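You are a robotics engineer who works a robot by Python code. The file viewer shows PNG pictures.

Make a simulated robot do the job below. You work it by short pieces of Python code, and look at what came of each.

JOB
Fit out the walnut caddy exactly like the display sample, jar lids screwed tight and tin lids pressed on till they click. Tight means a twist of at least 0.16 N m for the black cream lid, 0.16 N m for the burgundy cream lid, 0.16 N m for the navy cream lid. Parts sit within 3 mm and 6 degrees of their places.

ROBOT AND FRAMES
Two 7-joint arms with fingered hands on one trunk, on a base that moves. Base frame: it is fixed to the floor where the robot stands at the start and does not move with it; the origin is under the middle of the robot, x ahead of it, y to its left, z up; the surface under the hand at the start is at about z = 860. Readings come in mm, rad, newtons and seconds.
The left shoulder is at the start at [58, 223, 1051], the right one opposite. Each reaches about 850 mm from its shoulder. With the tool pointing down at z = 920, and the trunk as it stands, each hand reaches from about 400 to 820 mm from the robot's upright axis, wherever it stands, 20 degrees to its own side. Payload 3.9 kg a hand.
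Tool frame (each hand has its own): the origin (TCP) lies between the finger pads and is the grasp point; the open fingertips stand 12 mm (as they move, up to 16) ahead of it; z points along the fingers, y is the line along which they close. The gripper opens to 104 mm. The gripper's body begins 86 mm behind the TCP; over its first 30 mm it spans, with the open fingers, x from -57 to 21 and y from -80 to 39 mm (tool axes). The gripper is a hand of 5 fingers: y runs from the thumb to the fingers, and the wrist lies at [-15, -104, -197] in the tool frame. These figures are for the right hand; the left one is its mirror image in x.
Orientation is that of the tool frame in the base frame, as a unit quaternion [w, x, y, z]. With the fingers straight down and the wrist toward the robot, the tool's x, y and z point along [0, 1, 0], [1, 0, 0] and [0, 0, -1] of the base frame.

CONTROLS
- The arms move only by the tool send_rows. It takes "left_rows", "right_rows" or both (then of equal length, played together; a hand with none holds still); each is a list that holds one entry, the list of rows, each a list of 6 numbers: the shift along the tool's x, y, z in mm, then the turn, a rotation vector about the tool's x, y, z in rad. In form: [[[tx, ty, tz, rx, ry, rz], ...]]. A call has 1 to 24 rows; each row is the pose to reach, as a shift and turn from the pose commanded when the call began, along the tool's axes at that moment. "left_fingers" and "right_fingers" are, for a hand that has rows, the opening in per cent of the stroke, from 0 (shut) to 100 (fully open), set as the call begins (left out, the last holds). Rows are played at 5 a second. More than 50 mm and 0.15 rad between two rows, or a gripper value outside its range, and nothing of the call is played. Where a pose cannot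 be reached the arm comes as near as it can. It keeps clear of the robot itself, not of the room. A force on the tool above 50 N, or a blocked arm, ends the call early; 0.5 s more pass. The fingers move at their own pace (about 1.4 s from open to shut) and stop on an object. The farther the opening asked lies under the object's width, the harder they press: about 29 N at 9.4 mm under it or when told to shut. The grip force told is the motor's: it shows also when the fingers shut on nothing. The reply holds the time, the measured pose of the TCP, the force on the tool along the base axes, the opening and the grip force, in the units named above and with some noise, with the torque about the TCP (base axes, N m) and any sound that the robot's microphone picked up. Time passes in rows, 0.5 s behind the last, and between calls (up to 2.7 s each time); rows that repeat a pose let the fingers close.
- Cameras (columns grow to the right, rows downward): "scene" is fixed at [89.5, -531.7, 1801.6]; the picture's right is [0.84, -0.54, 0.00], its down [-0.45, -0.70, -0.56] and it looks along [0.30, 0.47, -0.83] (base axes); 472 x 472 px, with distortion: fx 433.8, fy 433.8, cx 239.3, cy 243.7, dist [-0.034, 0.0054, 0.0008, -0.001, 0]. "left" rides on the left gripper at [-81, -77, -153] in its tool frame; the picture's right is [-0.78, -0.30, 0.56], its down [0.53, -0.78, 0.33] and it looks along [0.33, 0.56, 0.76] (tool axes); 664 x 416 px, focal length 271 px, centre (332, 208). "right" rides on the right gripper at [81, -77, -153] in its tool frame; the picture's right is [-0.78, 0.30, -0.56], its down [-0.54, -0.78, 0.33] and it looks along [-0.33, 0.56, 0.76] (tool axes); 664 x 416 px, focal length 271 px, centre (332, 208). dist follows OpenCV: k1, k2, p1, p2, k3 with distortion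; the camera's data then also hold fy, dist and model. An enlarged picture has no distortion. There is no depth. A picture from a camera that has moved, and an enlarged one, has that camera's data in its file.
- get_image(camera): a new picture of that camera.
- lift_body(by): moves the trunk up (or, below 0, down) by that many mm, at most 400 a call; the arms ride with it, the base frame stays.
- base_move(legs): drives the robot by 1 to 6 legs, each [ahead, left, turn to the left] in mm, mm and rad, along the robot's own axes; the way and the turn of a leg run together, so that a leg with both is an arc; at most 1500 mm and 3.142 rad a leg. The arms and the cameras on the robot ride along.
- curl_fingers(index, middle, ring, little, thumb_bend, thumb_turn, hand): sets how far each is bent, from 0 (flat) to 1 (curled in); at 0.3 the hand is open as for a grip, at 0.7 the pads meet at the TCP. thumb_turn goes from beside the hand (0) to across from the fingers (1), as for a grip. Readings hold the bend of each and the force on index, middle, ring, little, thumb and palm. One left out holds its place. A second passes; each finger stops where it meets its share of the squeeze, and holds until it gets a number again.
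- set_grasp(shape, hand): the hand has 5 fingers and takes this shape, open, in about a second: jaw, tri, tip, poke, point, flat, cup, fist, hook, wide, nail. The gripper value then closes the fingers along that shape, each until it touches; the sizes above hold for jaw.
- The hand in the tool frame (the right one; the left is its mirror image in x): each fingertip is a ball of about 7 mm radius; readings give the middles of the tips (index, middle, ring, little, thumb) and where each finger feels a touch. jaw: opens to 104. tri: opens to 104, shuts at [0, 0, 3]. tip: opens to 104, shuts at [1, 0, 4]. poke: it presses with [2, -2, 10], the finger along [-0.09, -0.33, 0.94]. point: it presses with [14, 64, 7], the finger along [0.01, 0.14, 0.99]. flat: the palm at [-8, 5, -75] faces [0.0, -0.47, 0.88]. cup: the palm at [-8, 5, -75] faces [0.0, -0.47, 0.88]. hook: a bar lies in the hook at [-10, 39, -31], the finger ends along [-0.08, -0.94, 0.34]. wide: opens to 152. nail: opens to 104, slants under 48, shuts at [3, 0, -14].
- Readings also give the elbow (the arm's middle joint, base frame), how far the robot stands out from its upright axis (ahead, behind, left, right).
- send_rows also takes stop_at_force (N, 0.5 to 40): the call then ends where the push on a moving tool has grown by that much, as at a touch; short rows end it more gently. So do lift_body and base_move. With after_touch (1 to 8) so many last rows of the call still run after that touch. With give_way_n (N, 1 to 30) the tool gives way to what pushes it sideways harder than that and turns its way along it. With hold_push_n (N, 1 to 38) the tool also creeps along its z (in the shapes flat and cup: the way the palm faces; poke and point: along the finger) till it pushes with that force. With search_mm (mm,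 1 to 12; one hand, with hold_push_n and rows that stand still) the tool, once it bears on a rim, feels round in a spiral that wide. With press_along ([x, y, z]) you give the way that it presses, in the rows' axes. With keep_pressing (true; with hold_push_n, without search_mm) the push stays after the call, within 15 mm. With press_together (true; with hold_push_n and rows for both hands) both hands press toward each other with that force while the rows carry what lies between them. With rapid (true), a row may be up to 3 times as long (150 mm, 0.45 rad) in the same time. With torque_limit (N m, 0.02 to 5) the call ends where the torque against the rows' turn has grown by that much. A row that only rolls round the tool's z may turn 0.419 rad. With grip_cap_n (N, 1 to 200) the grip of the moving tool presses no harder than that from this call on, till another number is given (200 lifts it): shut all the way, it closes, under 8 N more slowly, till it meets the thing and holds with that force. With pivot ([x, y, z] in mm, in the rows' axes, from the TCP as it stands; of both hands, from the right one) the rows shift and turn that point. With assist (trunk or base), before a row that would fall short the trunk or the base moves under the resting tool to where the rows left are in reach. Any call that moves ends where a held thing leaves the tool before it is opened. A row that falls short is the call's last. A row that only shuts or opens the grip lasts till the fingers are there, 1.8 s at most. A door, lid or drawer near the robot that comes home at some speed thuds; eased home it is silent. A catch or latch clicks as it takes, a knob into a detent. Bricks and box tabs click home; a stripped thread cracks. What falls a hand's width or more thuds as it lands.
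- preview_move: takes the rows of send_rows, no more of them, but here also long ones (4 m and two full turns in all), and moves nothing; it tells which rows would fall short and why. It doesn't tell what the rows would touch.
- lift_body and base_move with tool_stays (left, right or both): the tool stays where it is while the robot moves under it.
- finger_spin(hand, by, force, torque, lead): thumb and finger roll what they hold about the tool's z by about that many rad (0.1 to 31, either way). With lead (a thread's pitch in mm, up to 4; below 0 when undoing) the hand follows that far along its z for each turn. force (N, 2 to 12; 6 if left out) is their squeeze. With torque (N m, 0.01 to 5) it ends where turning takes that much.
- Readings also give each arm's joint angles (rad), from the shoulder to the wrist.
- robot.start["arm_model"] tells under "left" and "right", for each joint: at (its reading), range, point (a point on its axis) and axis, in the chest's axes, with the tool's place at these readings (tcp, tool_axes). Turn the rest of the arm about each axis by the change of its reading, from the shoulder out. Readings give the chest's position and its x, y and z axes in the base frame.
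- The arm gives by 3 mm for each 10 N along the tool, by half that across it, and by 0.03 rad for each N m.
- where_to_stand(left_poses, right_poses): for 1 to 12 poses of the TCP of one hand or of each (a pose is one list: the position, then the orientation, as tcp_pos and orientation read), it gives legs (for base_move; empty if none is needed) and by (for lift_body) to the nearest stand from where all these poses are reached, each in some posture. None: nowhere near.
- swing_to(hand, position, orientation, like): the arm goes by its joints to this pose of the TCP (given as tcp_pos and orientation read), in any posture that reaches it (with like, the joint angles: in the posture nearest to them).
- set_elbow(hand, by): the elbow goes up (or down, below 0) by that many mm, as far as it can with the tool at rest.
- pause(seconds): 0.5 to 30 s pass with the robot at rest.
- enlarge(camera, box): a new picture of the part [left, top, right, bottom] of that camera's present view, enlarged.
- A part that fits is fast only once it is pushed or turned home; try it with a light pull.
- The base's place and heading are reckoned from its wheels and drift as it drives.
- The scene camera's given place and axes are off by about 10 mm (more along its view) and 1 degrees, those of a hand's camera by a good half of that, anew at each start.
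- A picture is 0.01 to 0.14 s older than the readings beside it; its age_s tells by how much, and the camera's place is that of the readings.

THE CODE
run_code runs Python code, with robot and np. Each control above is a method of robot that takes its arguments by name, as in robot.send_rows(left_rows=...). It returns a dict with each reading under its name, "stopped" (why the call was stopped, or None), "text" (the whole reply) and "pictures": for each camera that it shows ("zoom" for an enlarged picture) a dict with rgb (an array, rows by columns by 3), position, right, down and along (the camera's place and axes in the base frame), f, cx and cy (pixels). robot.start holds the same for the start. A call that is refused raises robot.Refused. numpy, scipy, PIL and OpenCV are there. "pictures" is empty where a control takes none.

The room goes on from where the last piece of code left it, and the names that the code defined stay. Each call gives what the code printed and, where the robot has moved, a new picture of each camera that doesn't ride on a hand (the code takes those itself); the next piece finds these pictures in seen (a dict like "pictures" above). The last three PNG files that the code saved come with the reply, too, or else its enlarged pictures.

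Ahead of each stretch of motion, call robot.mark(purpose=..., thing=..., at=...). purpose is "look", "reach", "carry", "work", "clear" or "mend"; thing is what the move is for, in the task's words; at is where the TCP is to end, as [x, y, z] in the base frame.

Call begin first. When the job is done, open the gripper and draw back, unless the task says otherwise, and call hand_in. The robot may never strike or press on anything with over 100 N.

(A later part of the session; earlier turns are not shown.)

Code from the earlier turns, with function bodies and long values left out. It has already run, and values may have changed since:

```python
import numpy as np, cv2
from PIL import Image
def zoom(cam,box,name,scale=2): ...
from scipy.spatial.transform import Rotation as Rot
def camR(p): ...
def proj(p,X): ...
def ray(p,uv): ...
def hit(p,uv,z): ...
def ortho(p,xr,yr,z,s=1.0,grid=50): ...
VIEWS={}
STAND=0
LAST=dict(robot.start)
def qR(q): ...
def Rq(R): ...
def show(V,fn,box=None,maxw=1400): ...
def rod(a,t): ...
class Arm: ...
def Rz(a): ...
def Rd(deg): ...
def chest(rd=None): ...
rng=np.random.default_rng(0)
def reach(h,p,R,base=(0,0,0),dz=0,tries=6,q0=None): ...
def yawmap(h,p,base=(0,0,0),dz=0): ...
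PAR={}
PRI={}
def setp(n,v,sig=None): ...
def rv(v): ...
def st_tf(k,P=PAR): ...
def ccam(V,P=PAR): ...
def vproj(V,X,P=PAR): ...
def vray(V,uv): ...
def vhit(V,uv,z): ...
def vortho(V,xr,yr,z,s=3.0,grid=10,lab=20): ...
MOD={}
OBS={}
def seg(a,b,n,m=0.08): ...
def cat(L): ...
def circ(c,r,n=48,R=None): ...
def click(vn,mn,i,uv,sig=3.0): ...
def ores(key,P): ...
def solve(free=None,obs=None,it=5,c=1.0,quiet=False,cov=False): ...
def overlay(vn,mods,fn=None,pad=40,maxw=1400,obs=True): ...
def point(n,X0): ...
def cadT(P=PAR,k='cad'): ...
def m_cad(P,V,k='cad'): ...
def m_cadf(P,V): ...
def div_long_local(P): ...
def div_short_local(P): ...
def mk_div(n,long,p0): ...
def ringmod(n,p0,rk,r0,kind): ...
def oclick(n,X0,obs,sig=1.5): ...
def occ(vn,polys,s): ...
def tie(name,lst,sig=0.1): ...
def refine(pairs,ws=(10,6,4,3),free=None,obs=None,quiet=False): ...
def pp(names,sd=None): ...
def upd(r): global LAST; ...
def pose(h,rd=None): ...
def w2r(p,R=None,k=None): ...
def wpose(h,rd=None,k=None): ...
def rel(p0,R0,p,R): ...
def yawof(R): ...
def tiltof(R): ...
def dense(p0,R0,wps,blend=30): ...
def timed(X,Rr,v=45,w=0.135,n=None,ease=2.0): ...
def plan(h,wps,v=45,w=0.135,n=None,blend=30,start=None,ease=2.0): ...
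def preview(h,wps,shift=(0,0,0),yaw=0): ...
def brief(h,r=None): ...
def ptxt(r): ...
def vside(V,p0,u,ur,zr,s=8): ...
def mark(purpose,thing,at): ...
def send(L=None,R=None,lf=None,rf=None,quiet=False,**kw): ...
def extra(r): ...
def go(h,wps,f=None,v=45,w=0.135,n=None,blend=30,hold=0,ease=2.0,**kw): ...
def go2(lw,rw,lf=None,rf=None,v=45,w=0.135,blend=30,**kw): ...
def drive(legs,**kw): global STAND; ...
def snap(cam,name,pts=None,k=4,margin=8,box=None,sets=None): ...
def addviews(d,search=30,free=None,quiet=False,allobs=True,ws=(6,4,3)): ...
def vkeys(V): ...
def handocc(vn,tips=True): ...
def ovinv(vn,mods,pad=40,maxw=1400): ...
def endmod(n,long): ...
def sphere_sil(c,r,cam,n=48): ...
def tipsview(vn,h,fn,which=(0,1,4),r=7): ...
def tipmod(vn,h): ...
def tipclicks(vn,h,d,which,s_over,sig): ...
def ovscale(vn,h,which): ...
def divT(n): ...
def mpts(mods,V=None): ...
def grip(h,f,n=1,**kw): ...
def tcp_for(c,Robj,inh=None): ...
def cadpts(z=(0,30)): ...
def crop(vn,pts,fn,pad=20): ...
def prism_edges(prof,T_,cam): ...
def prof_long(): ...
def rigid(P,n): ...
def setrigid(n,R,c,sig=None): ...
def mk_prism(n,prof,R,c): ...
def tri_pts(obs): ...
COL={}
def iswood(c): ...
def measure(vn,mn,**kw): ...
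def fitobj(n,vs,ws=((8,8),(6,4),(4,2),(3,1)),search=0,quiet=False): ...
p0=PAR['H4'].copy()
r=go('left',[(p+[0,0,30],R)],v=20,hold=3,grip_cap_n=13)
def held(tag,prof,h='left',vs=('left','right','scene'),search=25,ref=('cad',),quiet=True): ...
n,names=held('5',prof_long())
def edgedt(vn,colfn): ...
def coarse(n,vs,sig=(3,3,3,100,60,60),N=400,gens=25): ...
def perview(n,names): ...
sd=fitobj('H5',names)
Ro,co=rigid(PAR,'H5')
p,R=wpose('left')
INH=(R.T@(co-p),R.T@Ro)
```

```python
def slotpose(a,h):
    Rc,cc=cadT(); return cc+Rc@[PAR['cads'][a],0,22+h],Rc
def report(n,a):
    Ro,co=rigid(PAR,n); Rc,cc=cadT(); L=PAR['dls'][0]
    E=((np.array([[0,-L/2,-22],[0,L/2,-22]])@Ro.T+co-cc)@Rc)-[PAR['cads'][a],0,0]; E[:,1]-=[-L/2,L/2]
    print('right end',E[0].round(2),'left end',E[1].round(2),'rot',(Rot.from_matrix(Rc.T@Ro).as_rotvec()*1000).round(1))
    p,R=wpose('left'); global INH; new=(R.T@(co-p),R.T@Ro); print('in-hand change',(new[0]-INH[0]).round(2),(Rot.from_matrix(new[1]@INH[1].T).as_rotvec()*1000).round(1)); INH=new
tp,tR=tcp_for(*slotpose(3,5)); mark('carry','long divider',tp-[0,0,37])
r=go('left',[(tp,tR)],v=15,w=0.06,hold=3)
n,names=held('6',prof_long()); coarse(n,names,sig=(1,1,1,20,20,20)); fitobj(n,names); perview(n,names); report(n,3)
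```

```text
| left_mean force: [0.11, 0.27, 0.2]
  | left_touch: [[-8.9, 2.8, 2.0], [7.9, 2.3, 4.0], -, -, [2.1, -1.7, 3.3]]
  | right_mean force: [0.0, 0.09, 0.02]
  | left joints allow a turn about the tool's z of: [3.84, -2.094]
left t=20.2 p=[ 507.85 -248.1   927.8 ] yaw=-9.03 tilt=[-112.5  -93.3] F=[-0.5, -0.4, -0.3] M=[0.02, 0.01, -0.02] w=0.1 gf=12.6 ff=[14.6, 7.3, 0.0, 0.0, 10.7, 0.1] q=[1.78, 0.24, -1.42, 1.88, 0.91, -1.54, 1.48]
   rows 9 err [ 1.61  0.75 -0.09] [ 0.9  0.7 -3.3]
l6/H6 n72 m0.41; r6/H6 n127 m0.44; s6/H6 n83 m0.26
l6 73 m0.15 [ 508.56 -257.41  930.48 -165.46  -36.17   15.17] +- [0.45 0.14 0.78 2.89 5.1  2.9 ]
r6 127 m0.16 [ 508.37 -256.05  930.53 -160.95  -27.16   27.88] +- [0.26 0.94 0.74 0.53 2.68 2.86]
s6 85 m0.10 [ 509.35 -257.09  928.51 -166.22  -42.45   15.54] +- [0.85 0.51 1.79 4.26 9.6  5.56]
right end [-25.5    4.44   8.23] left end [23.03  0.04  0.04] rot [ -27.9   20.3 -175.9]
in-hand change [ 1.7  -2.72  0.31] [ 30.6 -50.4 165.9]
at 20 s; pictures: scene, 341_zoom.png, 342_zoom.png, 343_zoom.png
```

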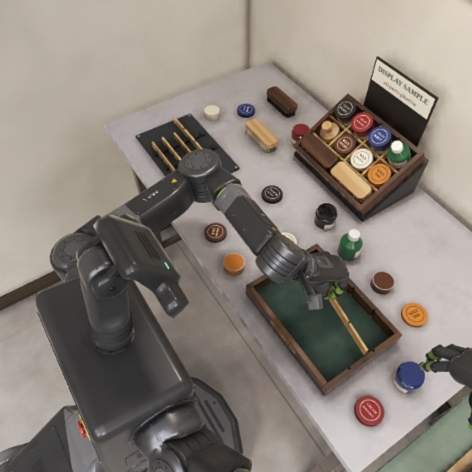

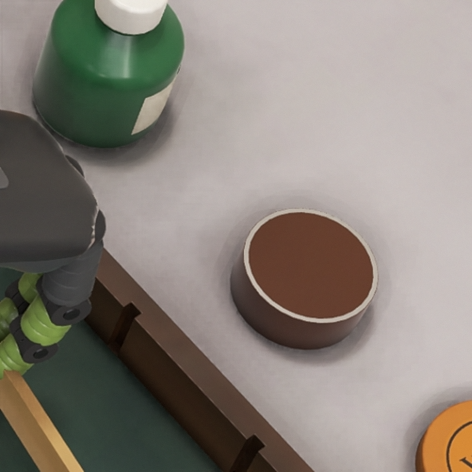

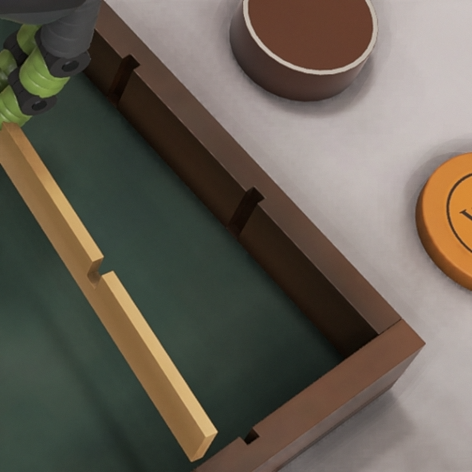

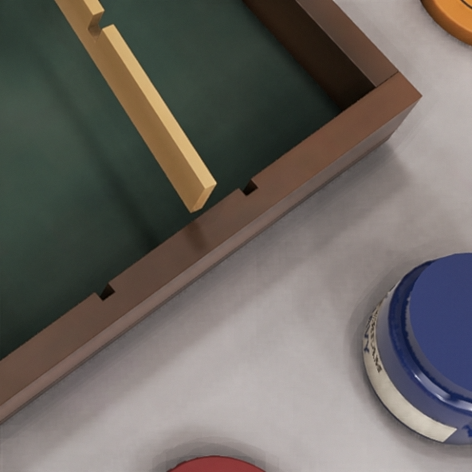

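```python
print(INH, LAST['left_fingertips'])
Ro,co=rigid(PAR,'H6'); p,R=wpose('left')
print('tips in divider frame',((np.array(LAST['left_fingertips'])@R.T+p-co)@Ro).round(1)); pp(['H6','v_l6','v_r6','cad'])
overlay('l6',['H6','cad'],'a.png',pad=100); overlay('r6',['H6'],'b.png',pad=100)
show(VIEWS['l6'],'c.png',[1150,800,1650,1200])
```

```text
(array([-9.335,  1.995, -2.608]), array([[ 0.008,  0.998, -0.066],
       [ 0.992,  0.   ,  0.127],
       [ 0.127, -0.067, -0.99 ]])) [[-7.3, 2.9, 1.8], [7.6, 8.5, 5.5], [25.1, -3.7, -66.0], [37.0, -6.3, -69.9], [2.1, -6.5, 2.9]]
tips in divider frame [[  1.5   1.7  -4.4]
 [  7.6  16.4  -8.3]
 [-13.4  38.6  59.7]
 [-16.4  50.7  62.5]
 [ -7.6  11.   -7.3]]
H6 [ 508.01 -257.27  931.49 -161.41  -29.49   17.75] 
v_l6 [ 0.51 -0.67 -0.44 -0.42  1.05  0.14] 
v_r6 [-0.39 -0.84 -0.1  -0.28  0.37 -0.37] 
cad [ 479.23 -260.5    14.52  905.37]
at 20 s; pictures: a.png, b.png, c.png
```

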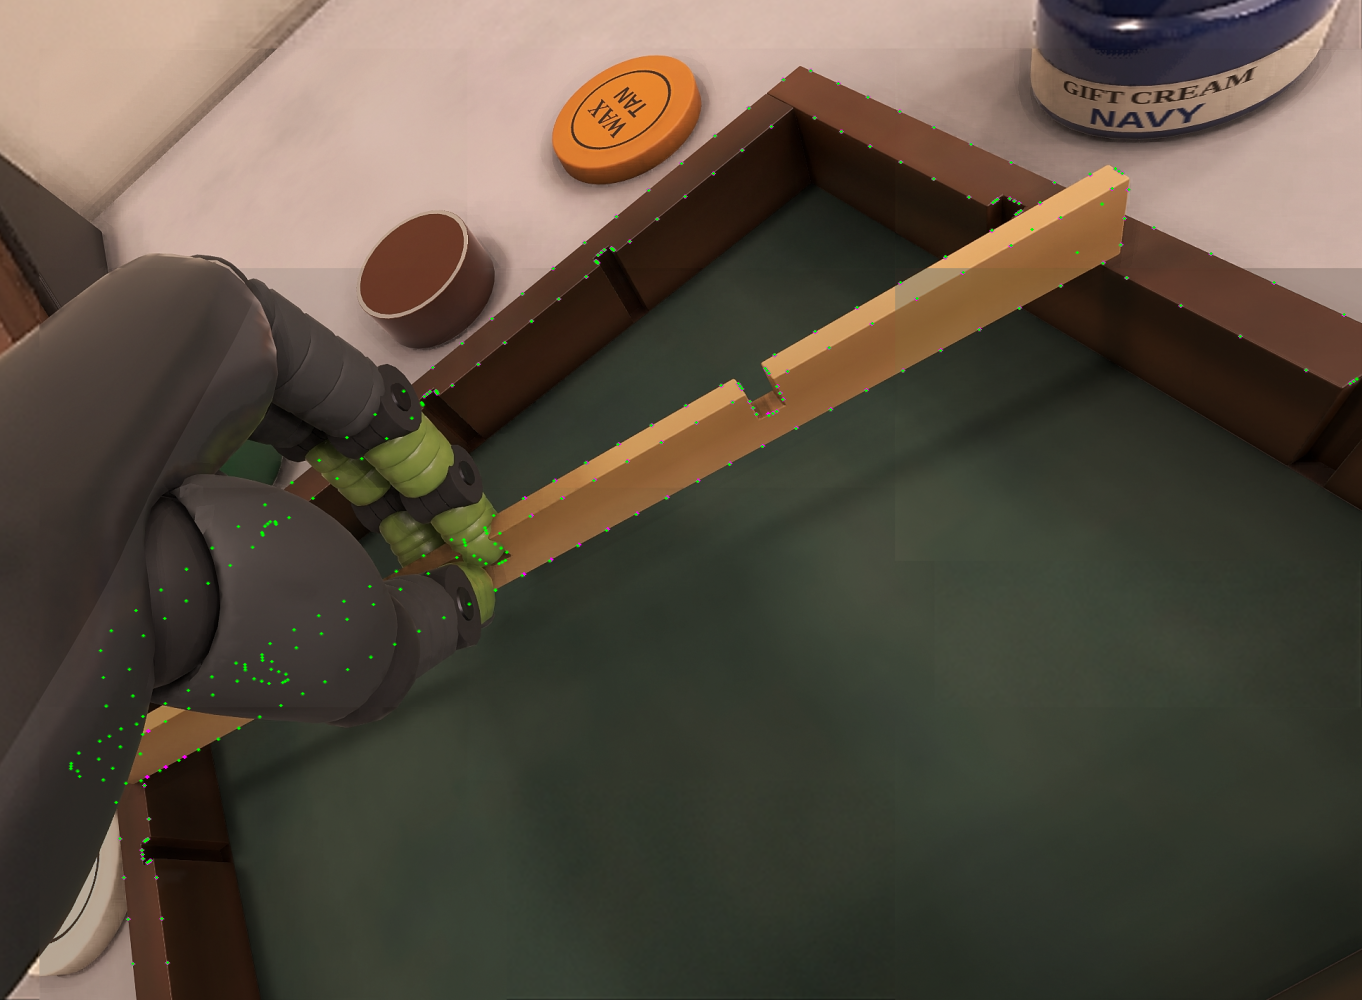

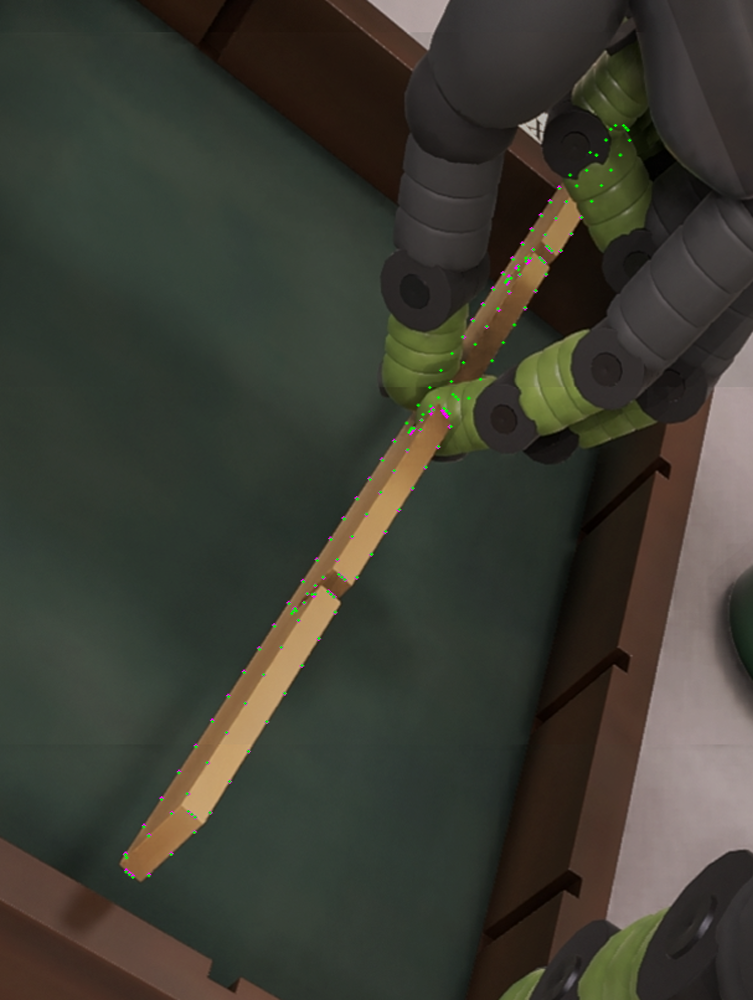

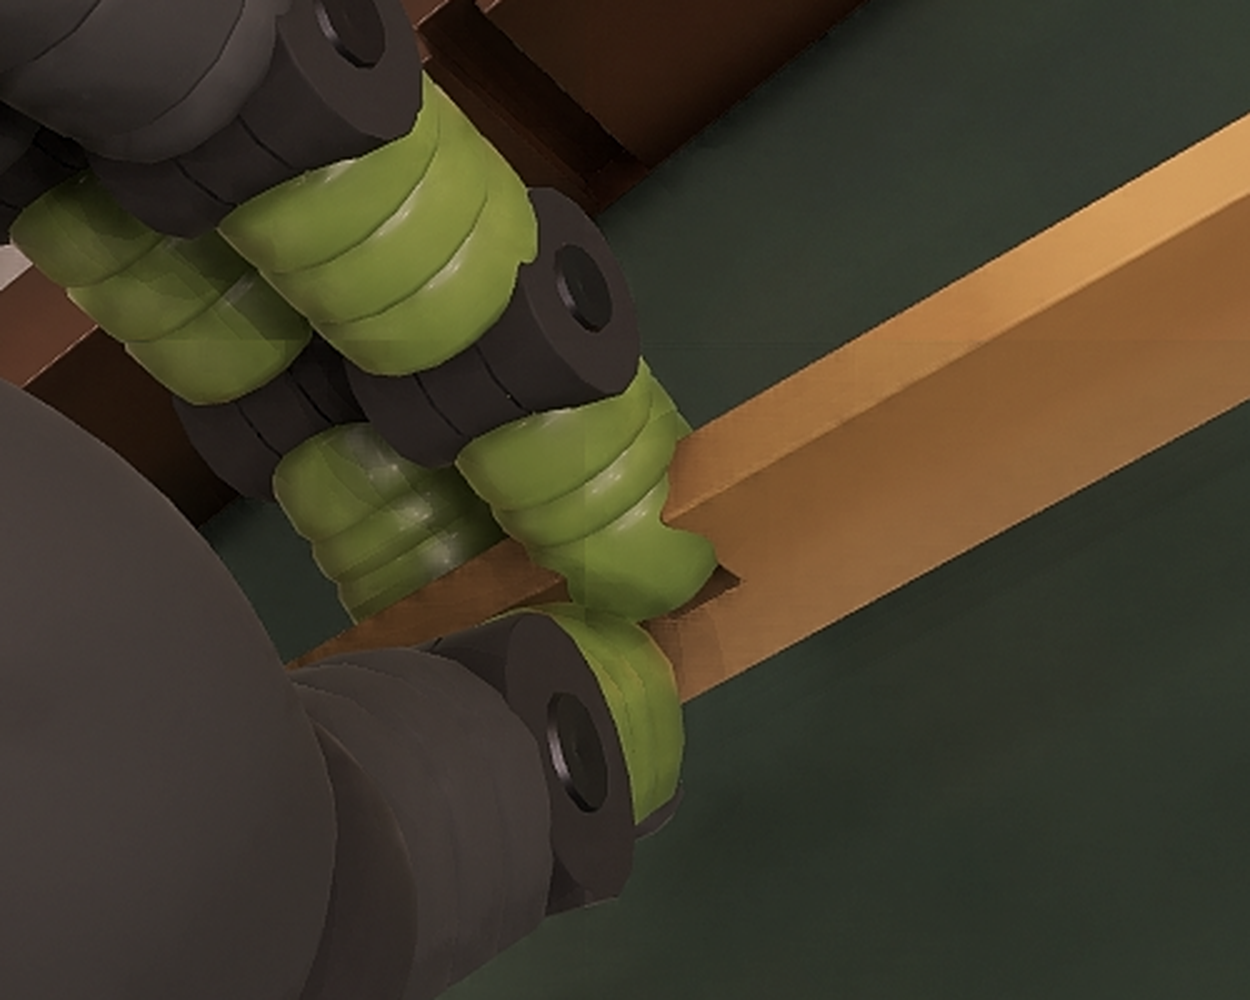

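```python
tp,tR=tcp_for(*slotpose(3,7)); p,R=wpose('left')
r=go('left',[(p+[0,0,4],R),(tp,tR)],v=15,w=0.06,hold=4); print(r['left_fingertips'])
n,names=held('7',prof_long()); coarse(n,names,sig=(1,1,1,40,30,20)); fitobj(n,names); perview(n,names); report(n,3)
overlay('l7',[n],'a.png',pad=100)
```

```text
| left_mean force: [0.47, 0.03, -0.01]
  | left_touch: [[-9.3, 4.2, 4.0], [7.0, 3.2, 3.9], -, -, [2.4, -1.6, 4.7]]
  | right_mean force: [-0.08, 0.02, -0.1]
  | left joints allow a turn about the tool's z of: [4.014, -1.745]
left t=22.4 p=[ 505.04 -250.89  928.9 ] yaw=0.76 tilt=[ -64.3 -130.6] F=[0.3, -0.2, 0.4] M=[0.02, 0.01, 0.01] w=0.0 gf=13.3 ff=[9.4, 7.5, 0.0, 0.1, 11.4, 0.0] q=[1.8, 0.15, -1.44, 1.84, 0.89, -1.7, 1.63]
   rows 10 err [-2.04  0.06 -2.02] [ 0.8 -2.1 -1.6]
[[-8.4, 3.4, 3.0], [8.6, 8.4, 5.5], [25.1, -3.7, -66.0], [37.0, -6.3, -69.9], [1.4, -7.0, 2.9]]
l7/H7 n77 m0.22; r7/H7 n103 m0.16; s7/H7 n79 m0.13
l7 77 m0.15 [ 508.73 -261.04  933.89   75.16   13.74   56.4 ] +- [0.11 0.05 0.18 0.71 1.19 2.68]
r7 104 m0.11 [ 508.99 -260.22  933.25   75.99   15.54   64.4 ] +- [0.23 0.76 0.61 1.36 2.58 3.95]
s7 79 m0.11 [ 507.95 -261.49  935.48   79.84   22.78   57.18] +- [ 0.99  0.37  1.99  5.69 10.43  6.14]
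right end [ 6.97 -0.49  4.68] left end [-9.69 -1.01  8.43] rot [11.7 58.7 60.4]
in-hand change [-1.14  2.18 -1.19] [ 56.7  18.8 -64. ]
at 22 s; pictures: scene, a.png
```

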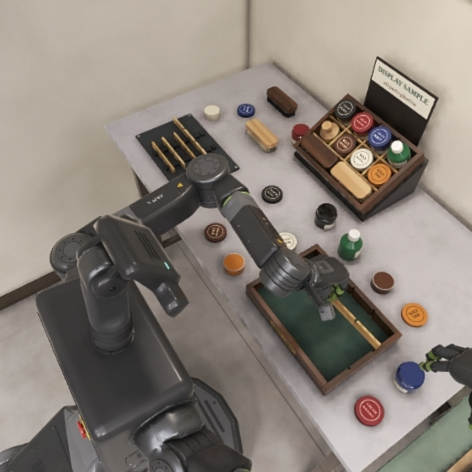

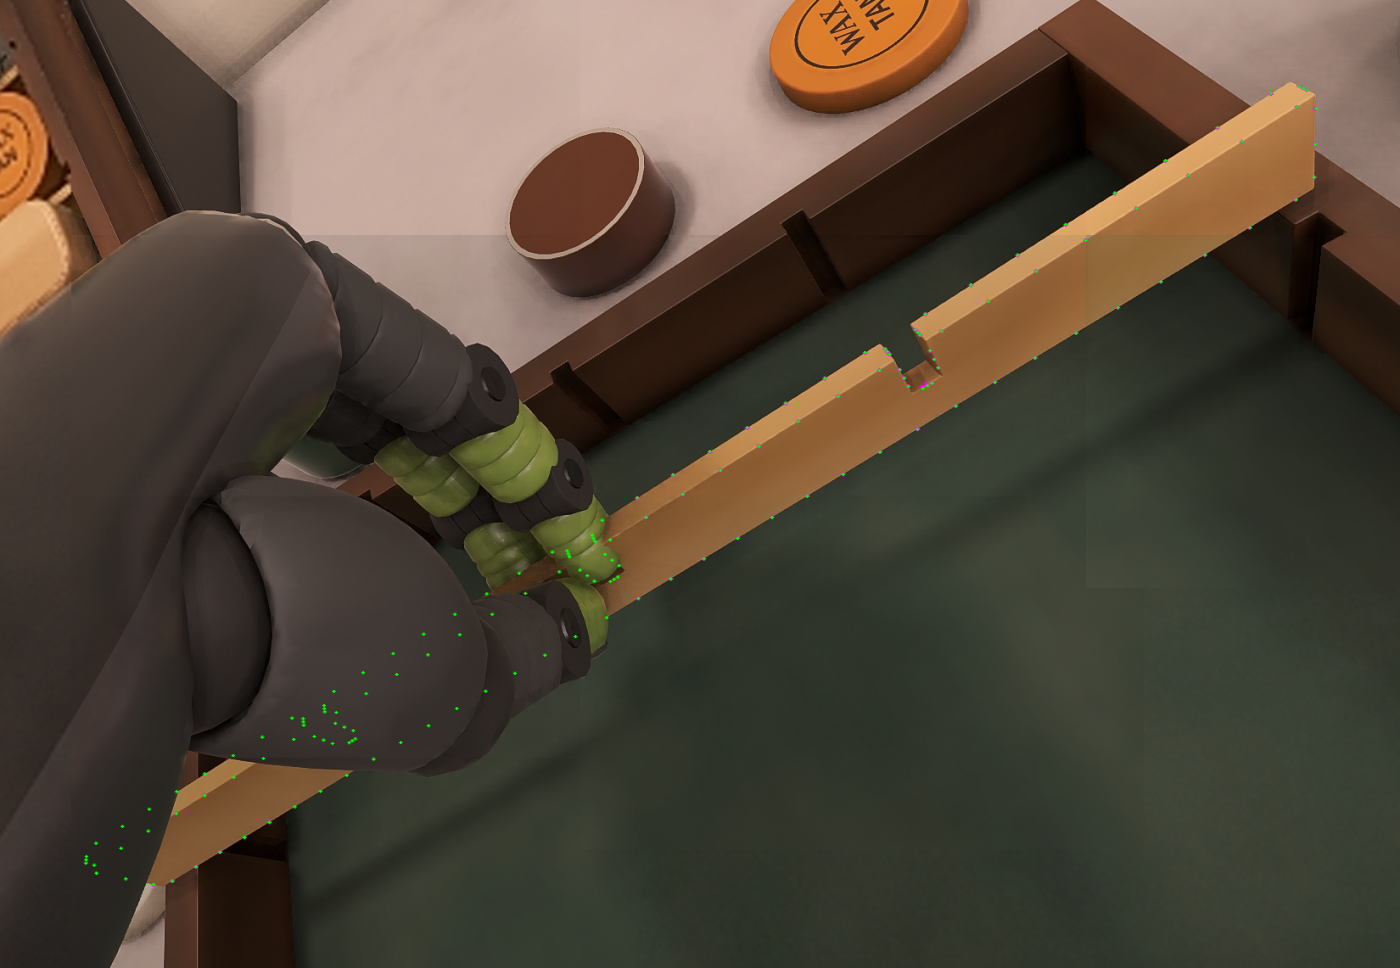

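```python
tp,tR=tcp_for(*slotpose(3,4)); tp2,_=tcp_for(*slotpose(3,-1.5))
mark('work','long divider',tp2-[0,0,30])
r=go('left',[(tp,tR),(tp2,tR)],v=5,w=0.035,hold=2,blend=2); print(r['left_fingertips'])
n,names=held('8',prof_long()); coarse(n,names,sig=(1,1,1,40,30,20)); fitobj(n,names); perview(n,names); report(n,3)
def slotview(names,a,fn):
    Rc,cc=cadT(); ims=[]
    for vn in names:
        row=[]
        for s in(-1,1):
            V=VIEWS[vn]; X=cc+Rc@[PAR['cads'][a],s*137,0]; uv=vproj(V,X); p_,R_,f=ccam(V); r_=22*f/((X-p_)@R_[:,2]); k=165/r_
            M=np.array([[k,0,165-k*uv[0]],[0,k,165-k*uv[1]]]); row.append(cv2.warpAffine(V['rgb'],M,(330,330),flags=cv2.INTER_CUBIC))
        ims.append(np.concatenate(row,0))
    Image.fromarray(np.concatenate(ims,1)).save(fn)
slotview(names,3,'a.png')
```

```text
| left_mean force: [0.04, 0.19, 0.09]
  | left_touch: [[-9.3, 3.5, 5.5], [7.9, 2.7, 2.8], -, -, [1.3, -2.3, 4.0]]
  | right_mean force: [-0.33, -0.08, 0.32]
  | left joints allow a turn about the tool's z of: [4.014, -1.745]
left t=24.1 p=[ 506.94 -249.89  923.6 ] yaw=-2.55 tilt=[ -89.3 -185.1] F=[-0.1, -0.1, 0.4] M=[0.02, 0.01, -0.01] w=0.0 gf=12.9 ff=[7.9, 7.3, 0.0, 0.0, 11.0, 0.0] q=[1.78, 0.19, -1.46, 1.91, 0.81, -1.65, 1.62]
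   rows 8 err [ 0.93 -0.11  3.02] [-4.9  0.   0.1]
[[-8.4, 3.4, 3.0], [9.3, 6.9, 4.4], [25.1, -3.7, -66.0], [37.0, -6.3, -69.9], [1.4, -7.0, 2.9]]
l8/H8 n74 m0.22; r8/H8 n107 m0.27; s8/H8 n85 m0.10
l8 76 m0.17 [ 509.74 -260.32  926.64   42.15   -3.76   27.26] +- [0.53 0.07 0.71 3.05 4.25 3.61]
r8 106 m0.13 [ 509.48 -259.5   926.89   45.16    1.07   35.31] +- [0.36 1.21 0.97 1.58 3.47 3.99]
s8 85 m0.10 [ 509.45 -260.23  927.06   45.58    1.52   30.22] +- [0.64 0.3  1.31 3.   5.51 5.9 ]
right end [ 4.01 -0.12  0.04] left end [-4.32 -0.24 -0.03] rot [-0.7 28.3 30. ]
in-hand change [ 0.03 -0.75  1.46] [ 26.    8.1 -31. ]
at 24 s; pictures: scene, a.png
```

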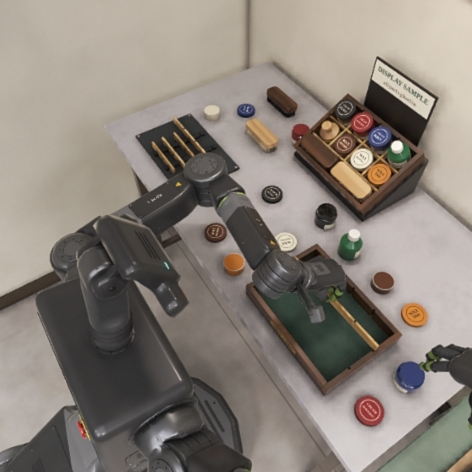

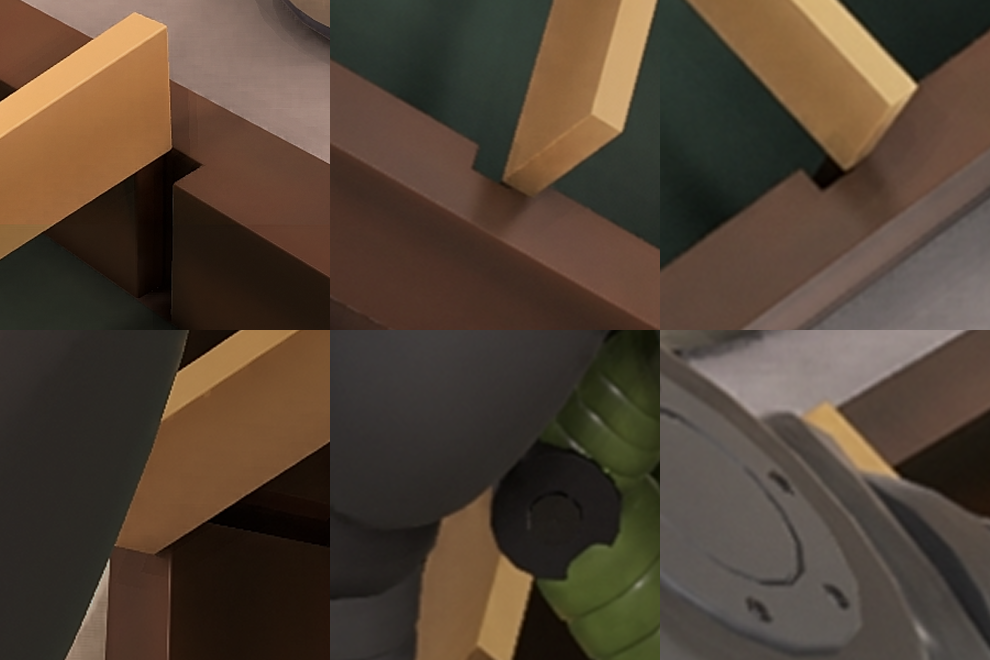

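```python
Rc,cc=cadT()
def nudge(h,steps,hold=1,f=None,**kw):
    """steps: list of (dx,dy,dz,rx,ry,rz mrad) in the caddy's axes, about the TCP, from the present pose"""
    p,R=pose(h); Rc=st_tf(STAND)[0].T@cadT()[0]; s=[]
    for d in steps:
        d=np.r_[d,np.zeros(6-len(d))]; s.append((p+Rc@d[:3],rv(Rc@d[3:]/1000)@R))
    s+=[s[-1]]*hold
    return send(L=s,lf=f,**kw) if h=='left' else send(R=s,rf=f,**kw)
def lin(*pts):
    out=[];a=np.zeros(6)
    for b,n in pts:
        b=np.r_[b,np.zeros(6-len(b))]; out+=[a+(b-a)*(i+1)/n for i in range(n)]; a=b
    return out
r=nudge('left',lin(([-1,0,-1.2,0,0,-15],1),([-4.5,0,-1.8,0,0,-35],3)))
n,names=held('9',prof_long()); coarse(n,names,sig=(1,1,1,30,20,20)); fitobj(n,names); report(n,3); slotview(names,3,'a.png'); pp(['cad'])
```

```text
| left_touch: [[-9.5, 5.3, 6.0], [8.1, 3.0, 4.1], -, -, [1.3, -1.8, 3.8]]
  | left joints allow a turn about the tool's z of: [4.014, -1.745]
left t=25.4 p=[ 502.04 -250.39  922.2 ] yaw=-4.53 tilt=[ -92.3 -180.6] F=[1.0, -0.3, 4.6] M=[-0.06, -0.05, -0.03] w=0.0 gf=13.4 ff=[9.7, 7.8, 0.0, 0.0, 10.2, 0.0] q=[1.78, 0.2, -1.46, 1.92, 0.81, -1.63, 1.6]
   rows 5 err [-0.4  -0.43  0.4 ] [3.3 1.3 1.1]
l9/H9 n75 m0.26; r9/H9 n109 m0.33; s9/H9 n80 m0.18
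right end [ 1.46 -0.02 -0.09] left end [-6.51 -0.14 -0.28] rot [ -0.6 -10.7  28.7]
in-hand change [ 0.71  2.17 -0.93] [-42.8   6.6 -28.6]
cad [ 479.22 -260.51   14.55  905.37]
at 25 s; pictures: scene, a.png
```

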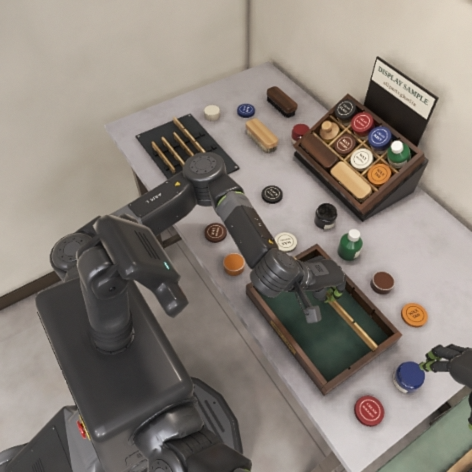

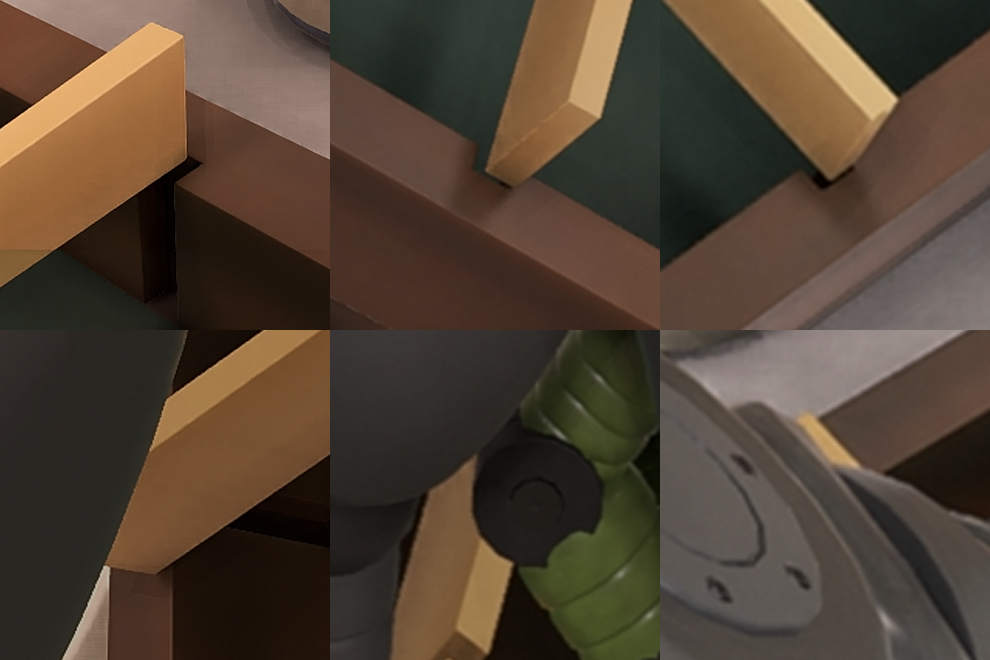

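```python
r=nudge('left',lin(([-2.6,0,0,0,0,0],2),([-2.6,0,-0.5,0,0,0],1),([6.3,0,-1.5,0,0,0],6)))
n,names=held('10',prof_long()); coarse(n,names,sig=(1,1,1,30,20,20)); fitobj(n,names); report(n,3); slotview(names,3,'a.png'); pp(['cad'])
```

```text
| left_touch: [[-8.5, 3.6, 5.0], [8.2, 3.1, 2.8], -, -, [1.5, -1.8, 4.3]]
  | left joints allow a turn about the tool's z of: [4.014, -1.745]
left t=27.6 p=[ 507.54 -250.49  921.6 ] yaw=-4.53 tilt=[ -92.3 -180.6] F=[-1.8, 0.7, 6.1] M=[0.01, 0.02, -0.01] w=0.0 gf=13.3 ff=[7.6, 7.0, 0.0, 0.1, 13.2, 0.0] q=[1.78, 0.2, -1.47, 1.91, 0.81, -1.61, 1.59]
   rows 10 err [-0.8 -0.2  0.9] [0. 0. 0.]
l10/H10 n79 m0.20; r10/H10 n100 m0.25; s10/H10 n79 m0.15
right end [ 7.52 -0.69  0.22] left end [-7.51 -1.09  0.18] rot [ -3.1 107.9  54.1]
in-hand change [-0.6  -0.15 -0.86] [115.1 -10.4 -36.9]
cad [ 479.22 -260.51   14.56  905.37]
at 28 s; pictures: scene, a.png
```

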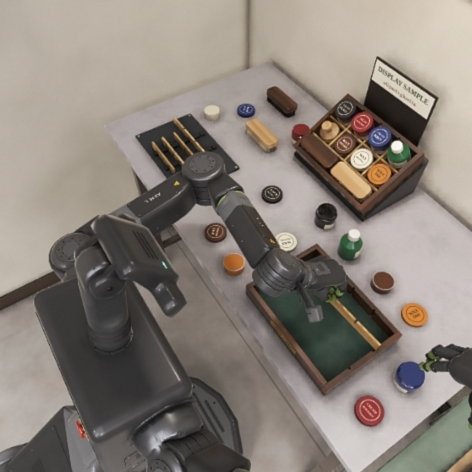

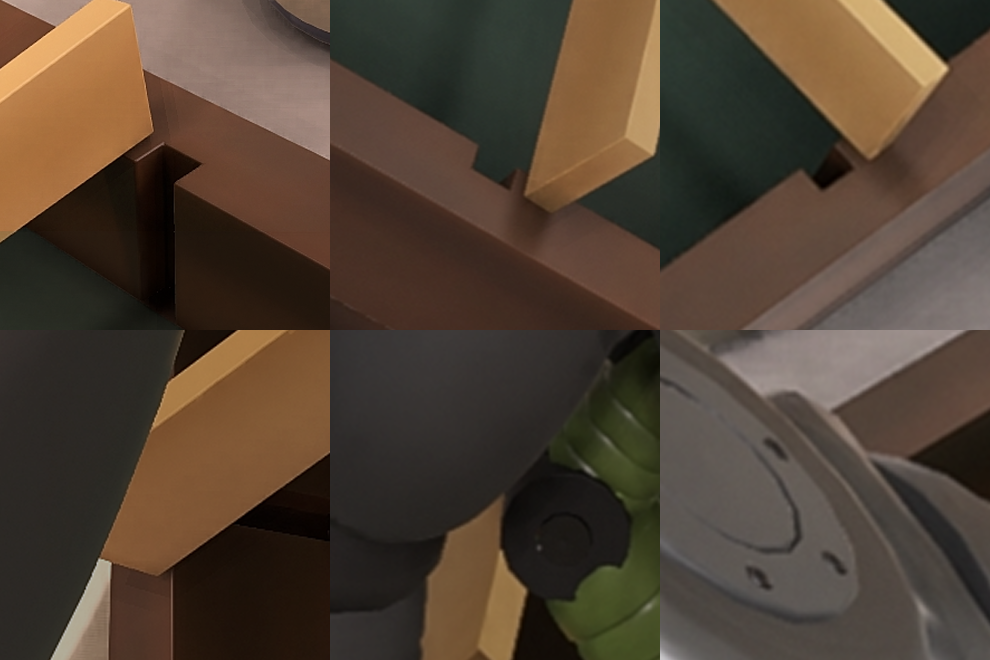

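```python
r=nudge('left',lin(([-3,2.6,0.6,0,0,0],2),([-11.5,2.8,0.4,0,0,0],6)))
n,names=held('11',prof_long()); coarse(n,names,sig=(1,1,1,30,20,40)); fitobj(n,names); report(n,3); slotview(names,3,'a.png'); pp(['cad'])
```

```text
| left_touch: [[-9.1, 4.8, 5.4], [7.8, 3.3, 3.0], -, -, [0.7, -1.1, 4.4]]
  | left joints allow a turn about the tool's z of: [4.014, -1.745]
left t=29.5 p=[ 498.35 -248.09  922.2 ] yaw=-4.27 tilt=[ -93.5 -185.1] F=[2.6, -0.8, 5.1] M=[-0.03, -0.06, 0.0] w=0.0 gf=13.2 ff=[11.1, 7.6, 0.1, 0.0, 10.1, 0.1] q=[1.78, 0.21, -1.47, 1.95, 0.8, -1.64, 1.62]
   rows 9 err [ 2.34 -0.22  0.2 ] [-2.  -4.1  4.2]
l11/H11 n79 m0.24; r11/H11 n109 m0.27; s11/H11 n76 m0.13
right end [ 0.89  2.96 -0.06] left end [-15.14   2.49  -0.04] rot [  0.4 -12.9  57.8]
in-hand change [ 0.88 -0.85  0.54] [-114.5   19.2   13.3]
cad [ 479.22 -260.51   14.55  905.37]
at 30 s; pictures: scene, a.png
```

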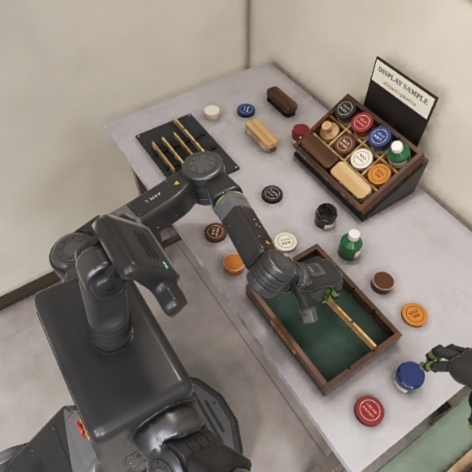

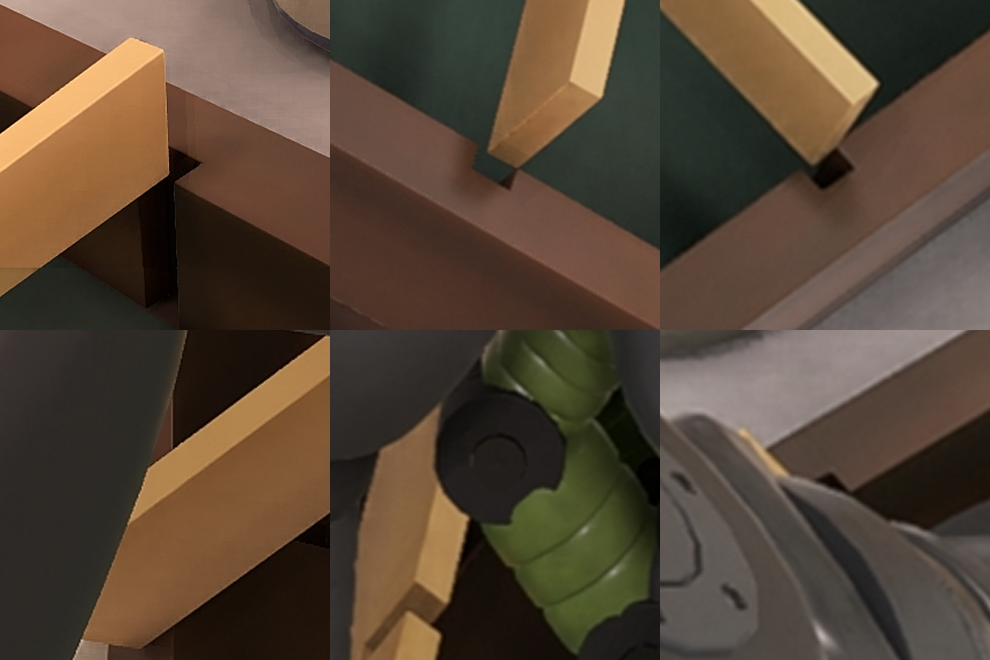

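```python
r=nudge('left',lin(([-0.3,-1.6,0,0,0,0],2),([-1.5,-2.2,-0.3,0,0,0],2)))
n,names=held('12',prof_long()); coarse(n,names,sig=(1,1,1,20,20,30)); fitobj(n,names); report(n,3); slotview(names,3,'a.png'); pp(['cad'])
```

```text
| left_touch: [[-10.8, 5.3, 5.8], [8.1, 2.2, 2.7], -, -, [0.0, -1.8, 3.8]]
  | left joints allow a turn about the tool's z of: [4.189, -1.745]
left t=30.7 p=[ 494.65 -249.18  918.8 ] yaw=-4.39 tilt=[ -87.8 -179.5] F=[1.0, -0.1, -0.2] M=[0.04, 0.0, 0.04] w=0.0 gf=13.5 ff=[12.2, 5.9, 0.1, 0.0, 11.4, 0.0] q=[1.78, 0.2, -1.47, 1.95, 0.8, -1.64, 1.62]
   rows 5 err [-2.23  1.12 -3.1 ] [ 6.   5.5 -1.1]
l12/H12 n76 m0.23; r12/H12 n107 m0.22; s12/H12 n71 m0.11
right end [-0.06  1.64 -8.24] left end [-21.56   0.68   0.19] rot [29.1 32.2 78. ]
in-hand change [-0.93  1.01  0.79] [ 40.7  21.1 -21.1]
cad [ 479.22 -260.51   14.56  905.37]
at 31 s; pictures: scene, a.png
```

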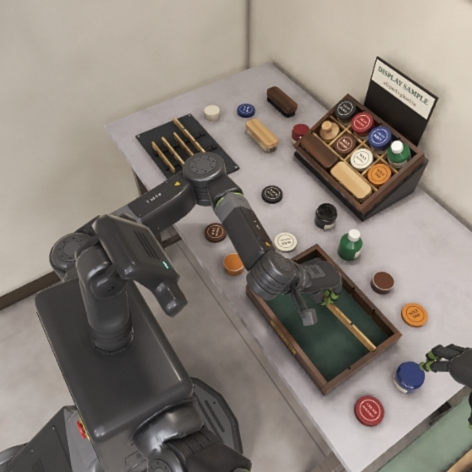

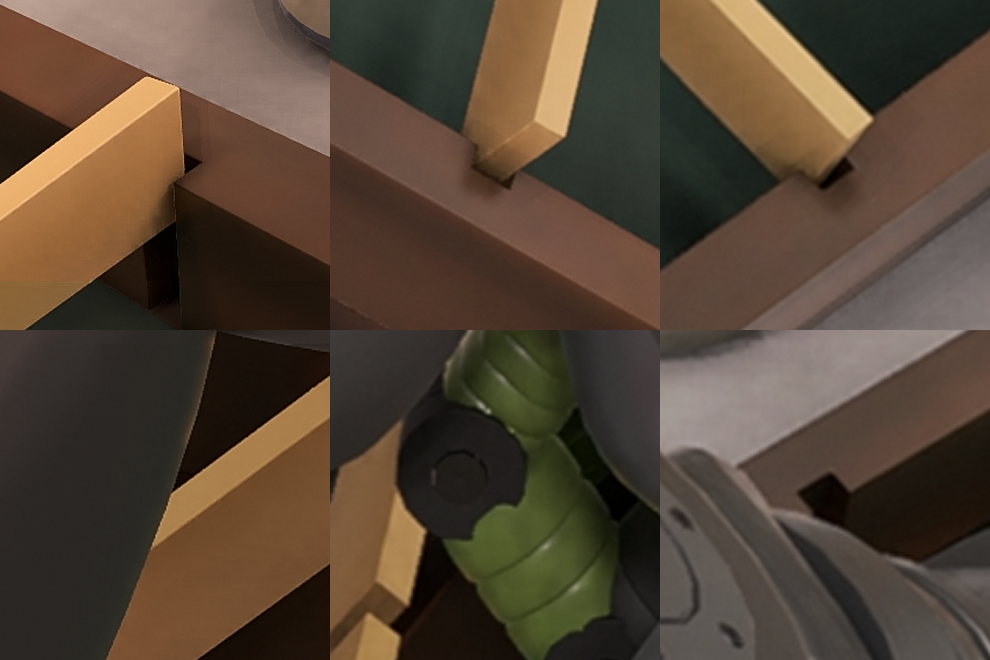

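```python
r=nudge('left',lin(([4,-2.2,-0.3,0,0,0],2),([9,-2.3,-0.8,0,0,0],2),([12.3,-2.3,-2,0,0,0],4)))
n,names=held('13',prof_long()); coarse(n,names,sig=(1,1,1,50,20,30)); fitobj(n,names); report(n,3); slotview(names,3,'a.png'); pp(['cad'])
```

```text
| left_touch: [[-10.8, 3.6, 5.6], [8.7, 1.9, 3.3], -, -, [0.9, -1.9, 3.8]]
  | left joints allow a turn about the tool's z of: [4.014, -1.745]
left t=32.8 p=[ 508.84 -250.8   917.1 ] yaw=-4.39 tilt=[ -87.8 -179.5] F=[-1.3, 2.7, 0.7] M=[0.01, 0.03, 0.03] w=0.0 gf=12.8 ff=[20.2, 5.7, 0.0, 0.1, 11.9, 0.0] q=[1.77, 0.2, -1.48, 1.91, 0.8, -1.61, 1.59]
   rows 9 err [1.87 0.51 0.3 ] [0. 0. 0.]
l13/H13 n72 m0.37; r13/H13 n105 m0.37; s13/H13 n81 m0.22
right end [-0.11 -0.2  -9.1 ] left end [ 0.56 -0.31 -1.31] rot [28.1 75.4 -1.4]
in-hand change [ 0.13 -2.12 -0.89] [ 49.2 -22.4  72.4]
cad [ 479.22 -260.51   14.57  905.37]
at 33 s; pictures: scene, a.png
```

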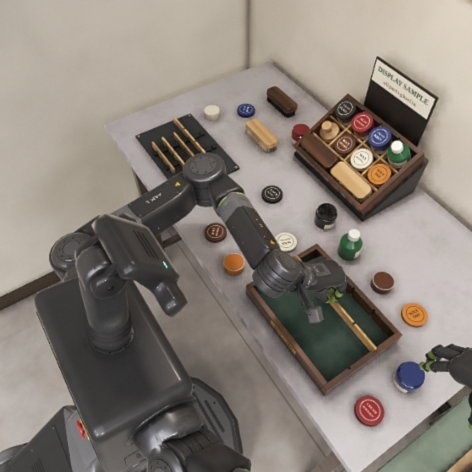

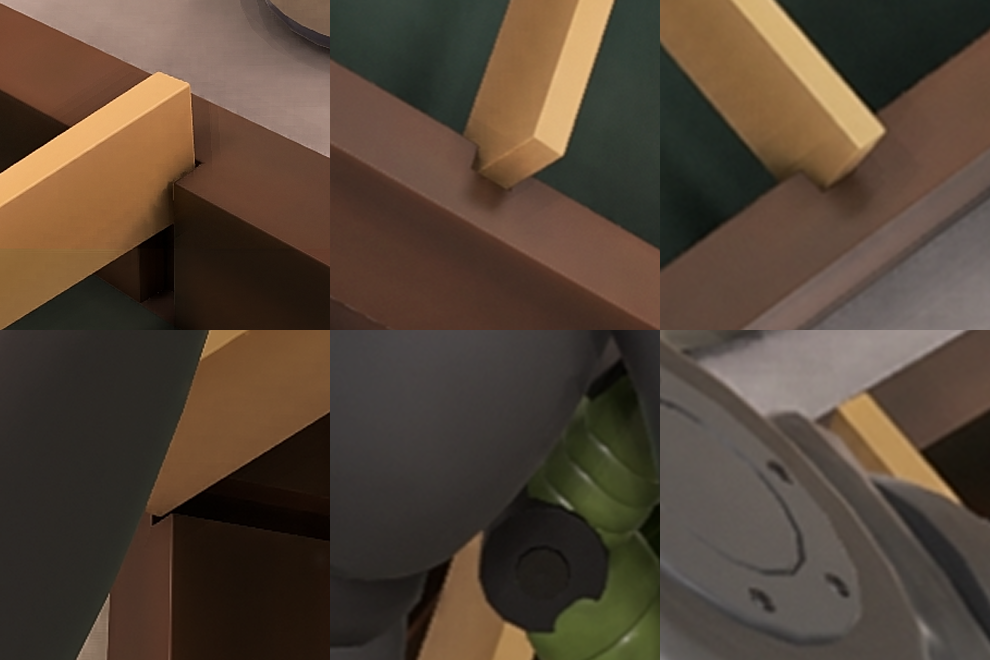

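```python
r=nudge('left',lin(([-0.8,0.2,-3,-20,-10,0],1),([-1.2,0.6,-10,-25,-20,0],2),([-1.2,0.6,-28.5,-25,-20,0],4)),stop_at_force=10)
n,names=held('14',prof_long()); coarse(n,names,sig=(1,1,1,10,20,40)); fitobj(n,names); report(n,3); slotview(names,3,'a.png'); pp(['cad'])
```

```text
| left_touch: [[-9.7, 2.9, 4.4], [9.2, 1.9, 2.6], -, -, [1.3, -1.5, 3.9]]
  | left joints allow a turn about the tool's z of: [4.189, -1.571]
left t=34.5 p=[ 505.84 -249.99  890.7 ] yaw=-4.36 tilt=[-114.1 -201.2] F=[-0.2, 4.6, 4.4] M=[0.05, -0.03, 0.03] w=0.0 gf=13.6 ff=[13.4, 6.4, 0.0, 0.0, 12.4, 0.1] q=[1.73, 0.22, -1.53, 1.94, 0.71, -1.58, 1.65]
   rows 8 err [-1.79  0.22  2.1 ] [-1.4 -1.5 -4.3]
l14/H14 n52 m0.28; r14/H14 n59 m0.29; s14/H14 n48 m0.71
right end [  0.12  -0.38 -31.65] left end [ -0.48  -0.38 -31.57] rot [ 0.3 27.   2.2]
in-hand change [-0.27  1.63  0.62] [-27.6   2.7  -5.5]
cad [ 479.22 -260.51   14.56  905.37]
at 35 s; pictures: scene, a.png
```

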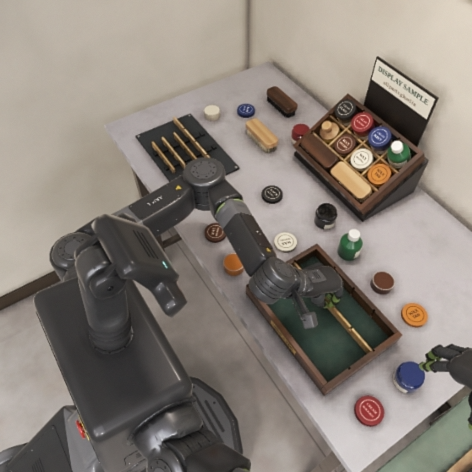

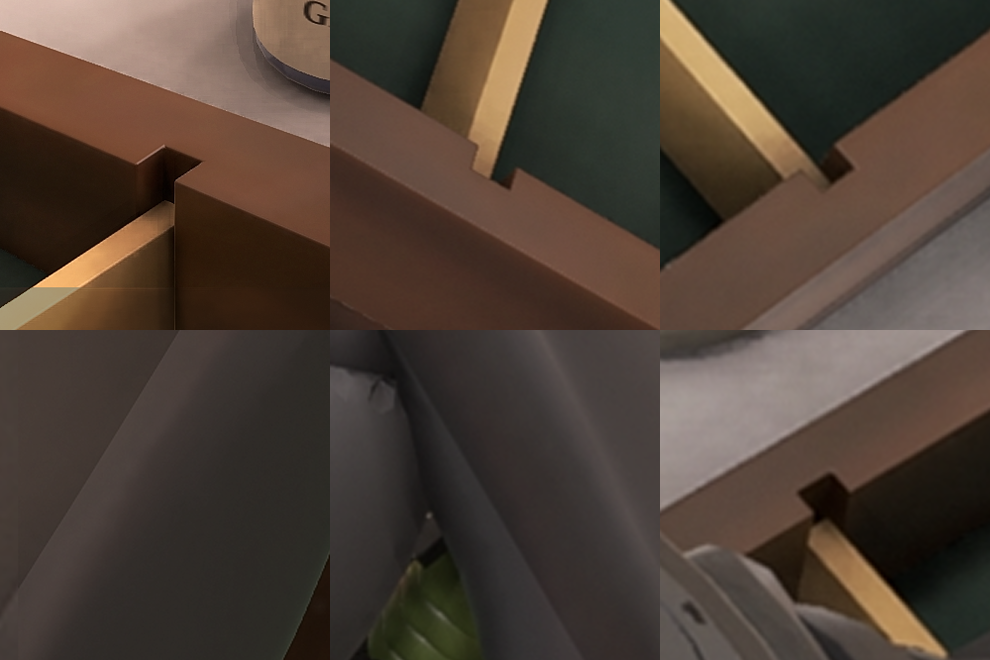

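```python
mark('clear','long divider',wpose('left')[0]+[0,0,70])
r=grip('left',16); print(r['left_fingertips'])
def quick(cam,pts,fn,k=None,pad=30):
    vn='q'+cam; snap(cam,vn,pts,k=k or (4 if cam=='left' else 6)); PAR.pop('v_'+vn,None); return crop(vn,pts,fn,pad)
p,R=wpose('left'); quick('right',p+np.array([[-40,-60,-20],[40,60,40],[40,-60,-20],[-40,60,40]]),'a.png')
```

```text
| left_mean force: [-0.5, 0.77, 0.34]
  | right_mean force: [0.06, -0.25, 0.09]
  | left joints allow a turn about the tool's z of: [4.189, -1.571]
left t=37.3 p=[ 506.04 -250.09  891.1 ] yaw=-4.38 tilt=[-112.6 -197. ] F=[-0.4, -1.0, 0.1] M=[-0.04, -0.02, -0.02] w=17.5 gf=0.0 ff=[0.0, 0.0, 0.1, 0.0, 0.1, 0.0] q=[1.73, 0.22, -1.53, 1.94, 0.72, -1.57, 1.65]
   rows 1 err [ 0.2 -0.1  0.4] [ 1.6  4.2 -0.1]
[[-9.4, 16.1, 5.3], [8.8, 14.4, 4.1], [24.6, -6.3, -56.1], [36.8, -8.0, -62.8], [0.0, -16.7, 2.6]]
at 37 s; pictures: scene, a.png
```

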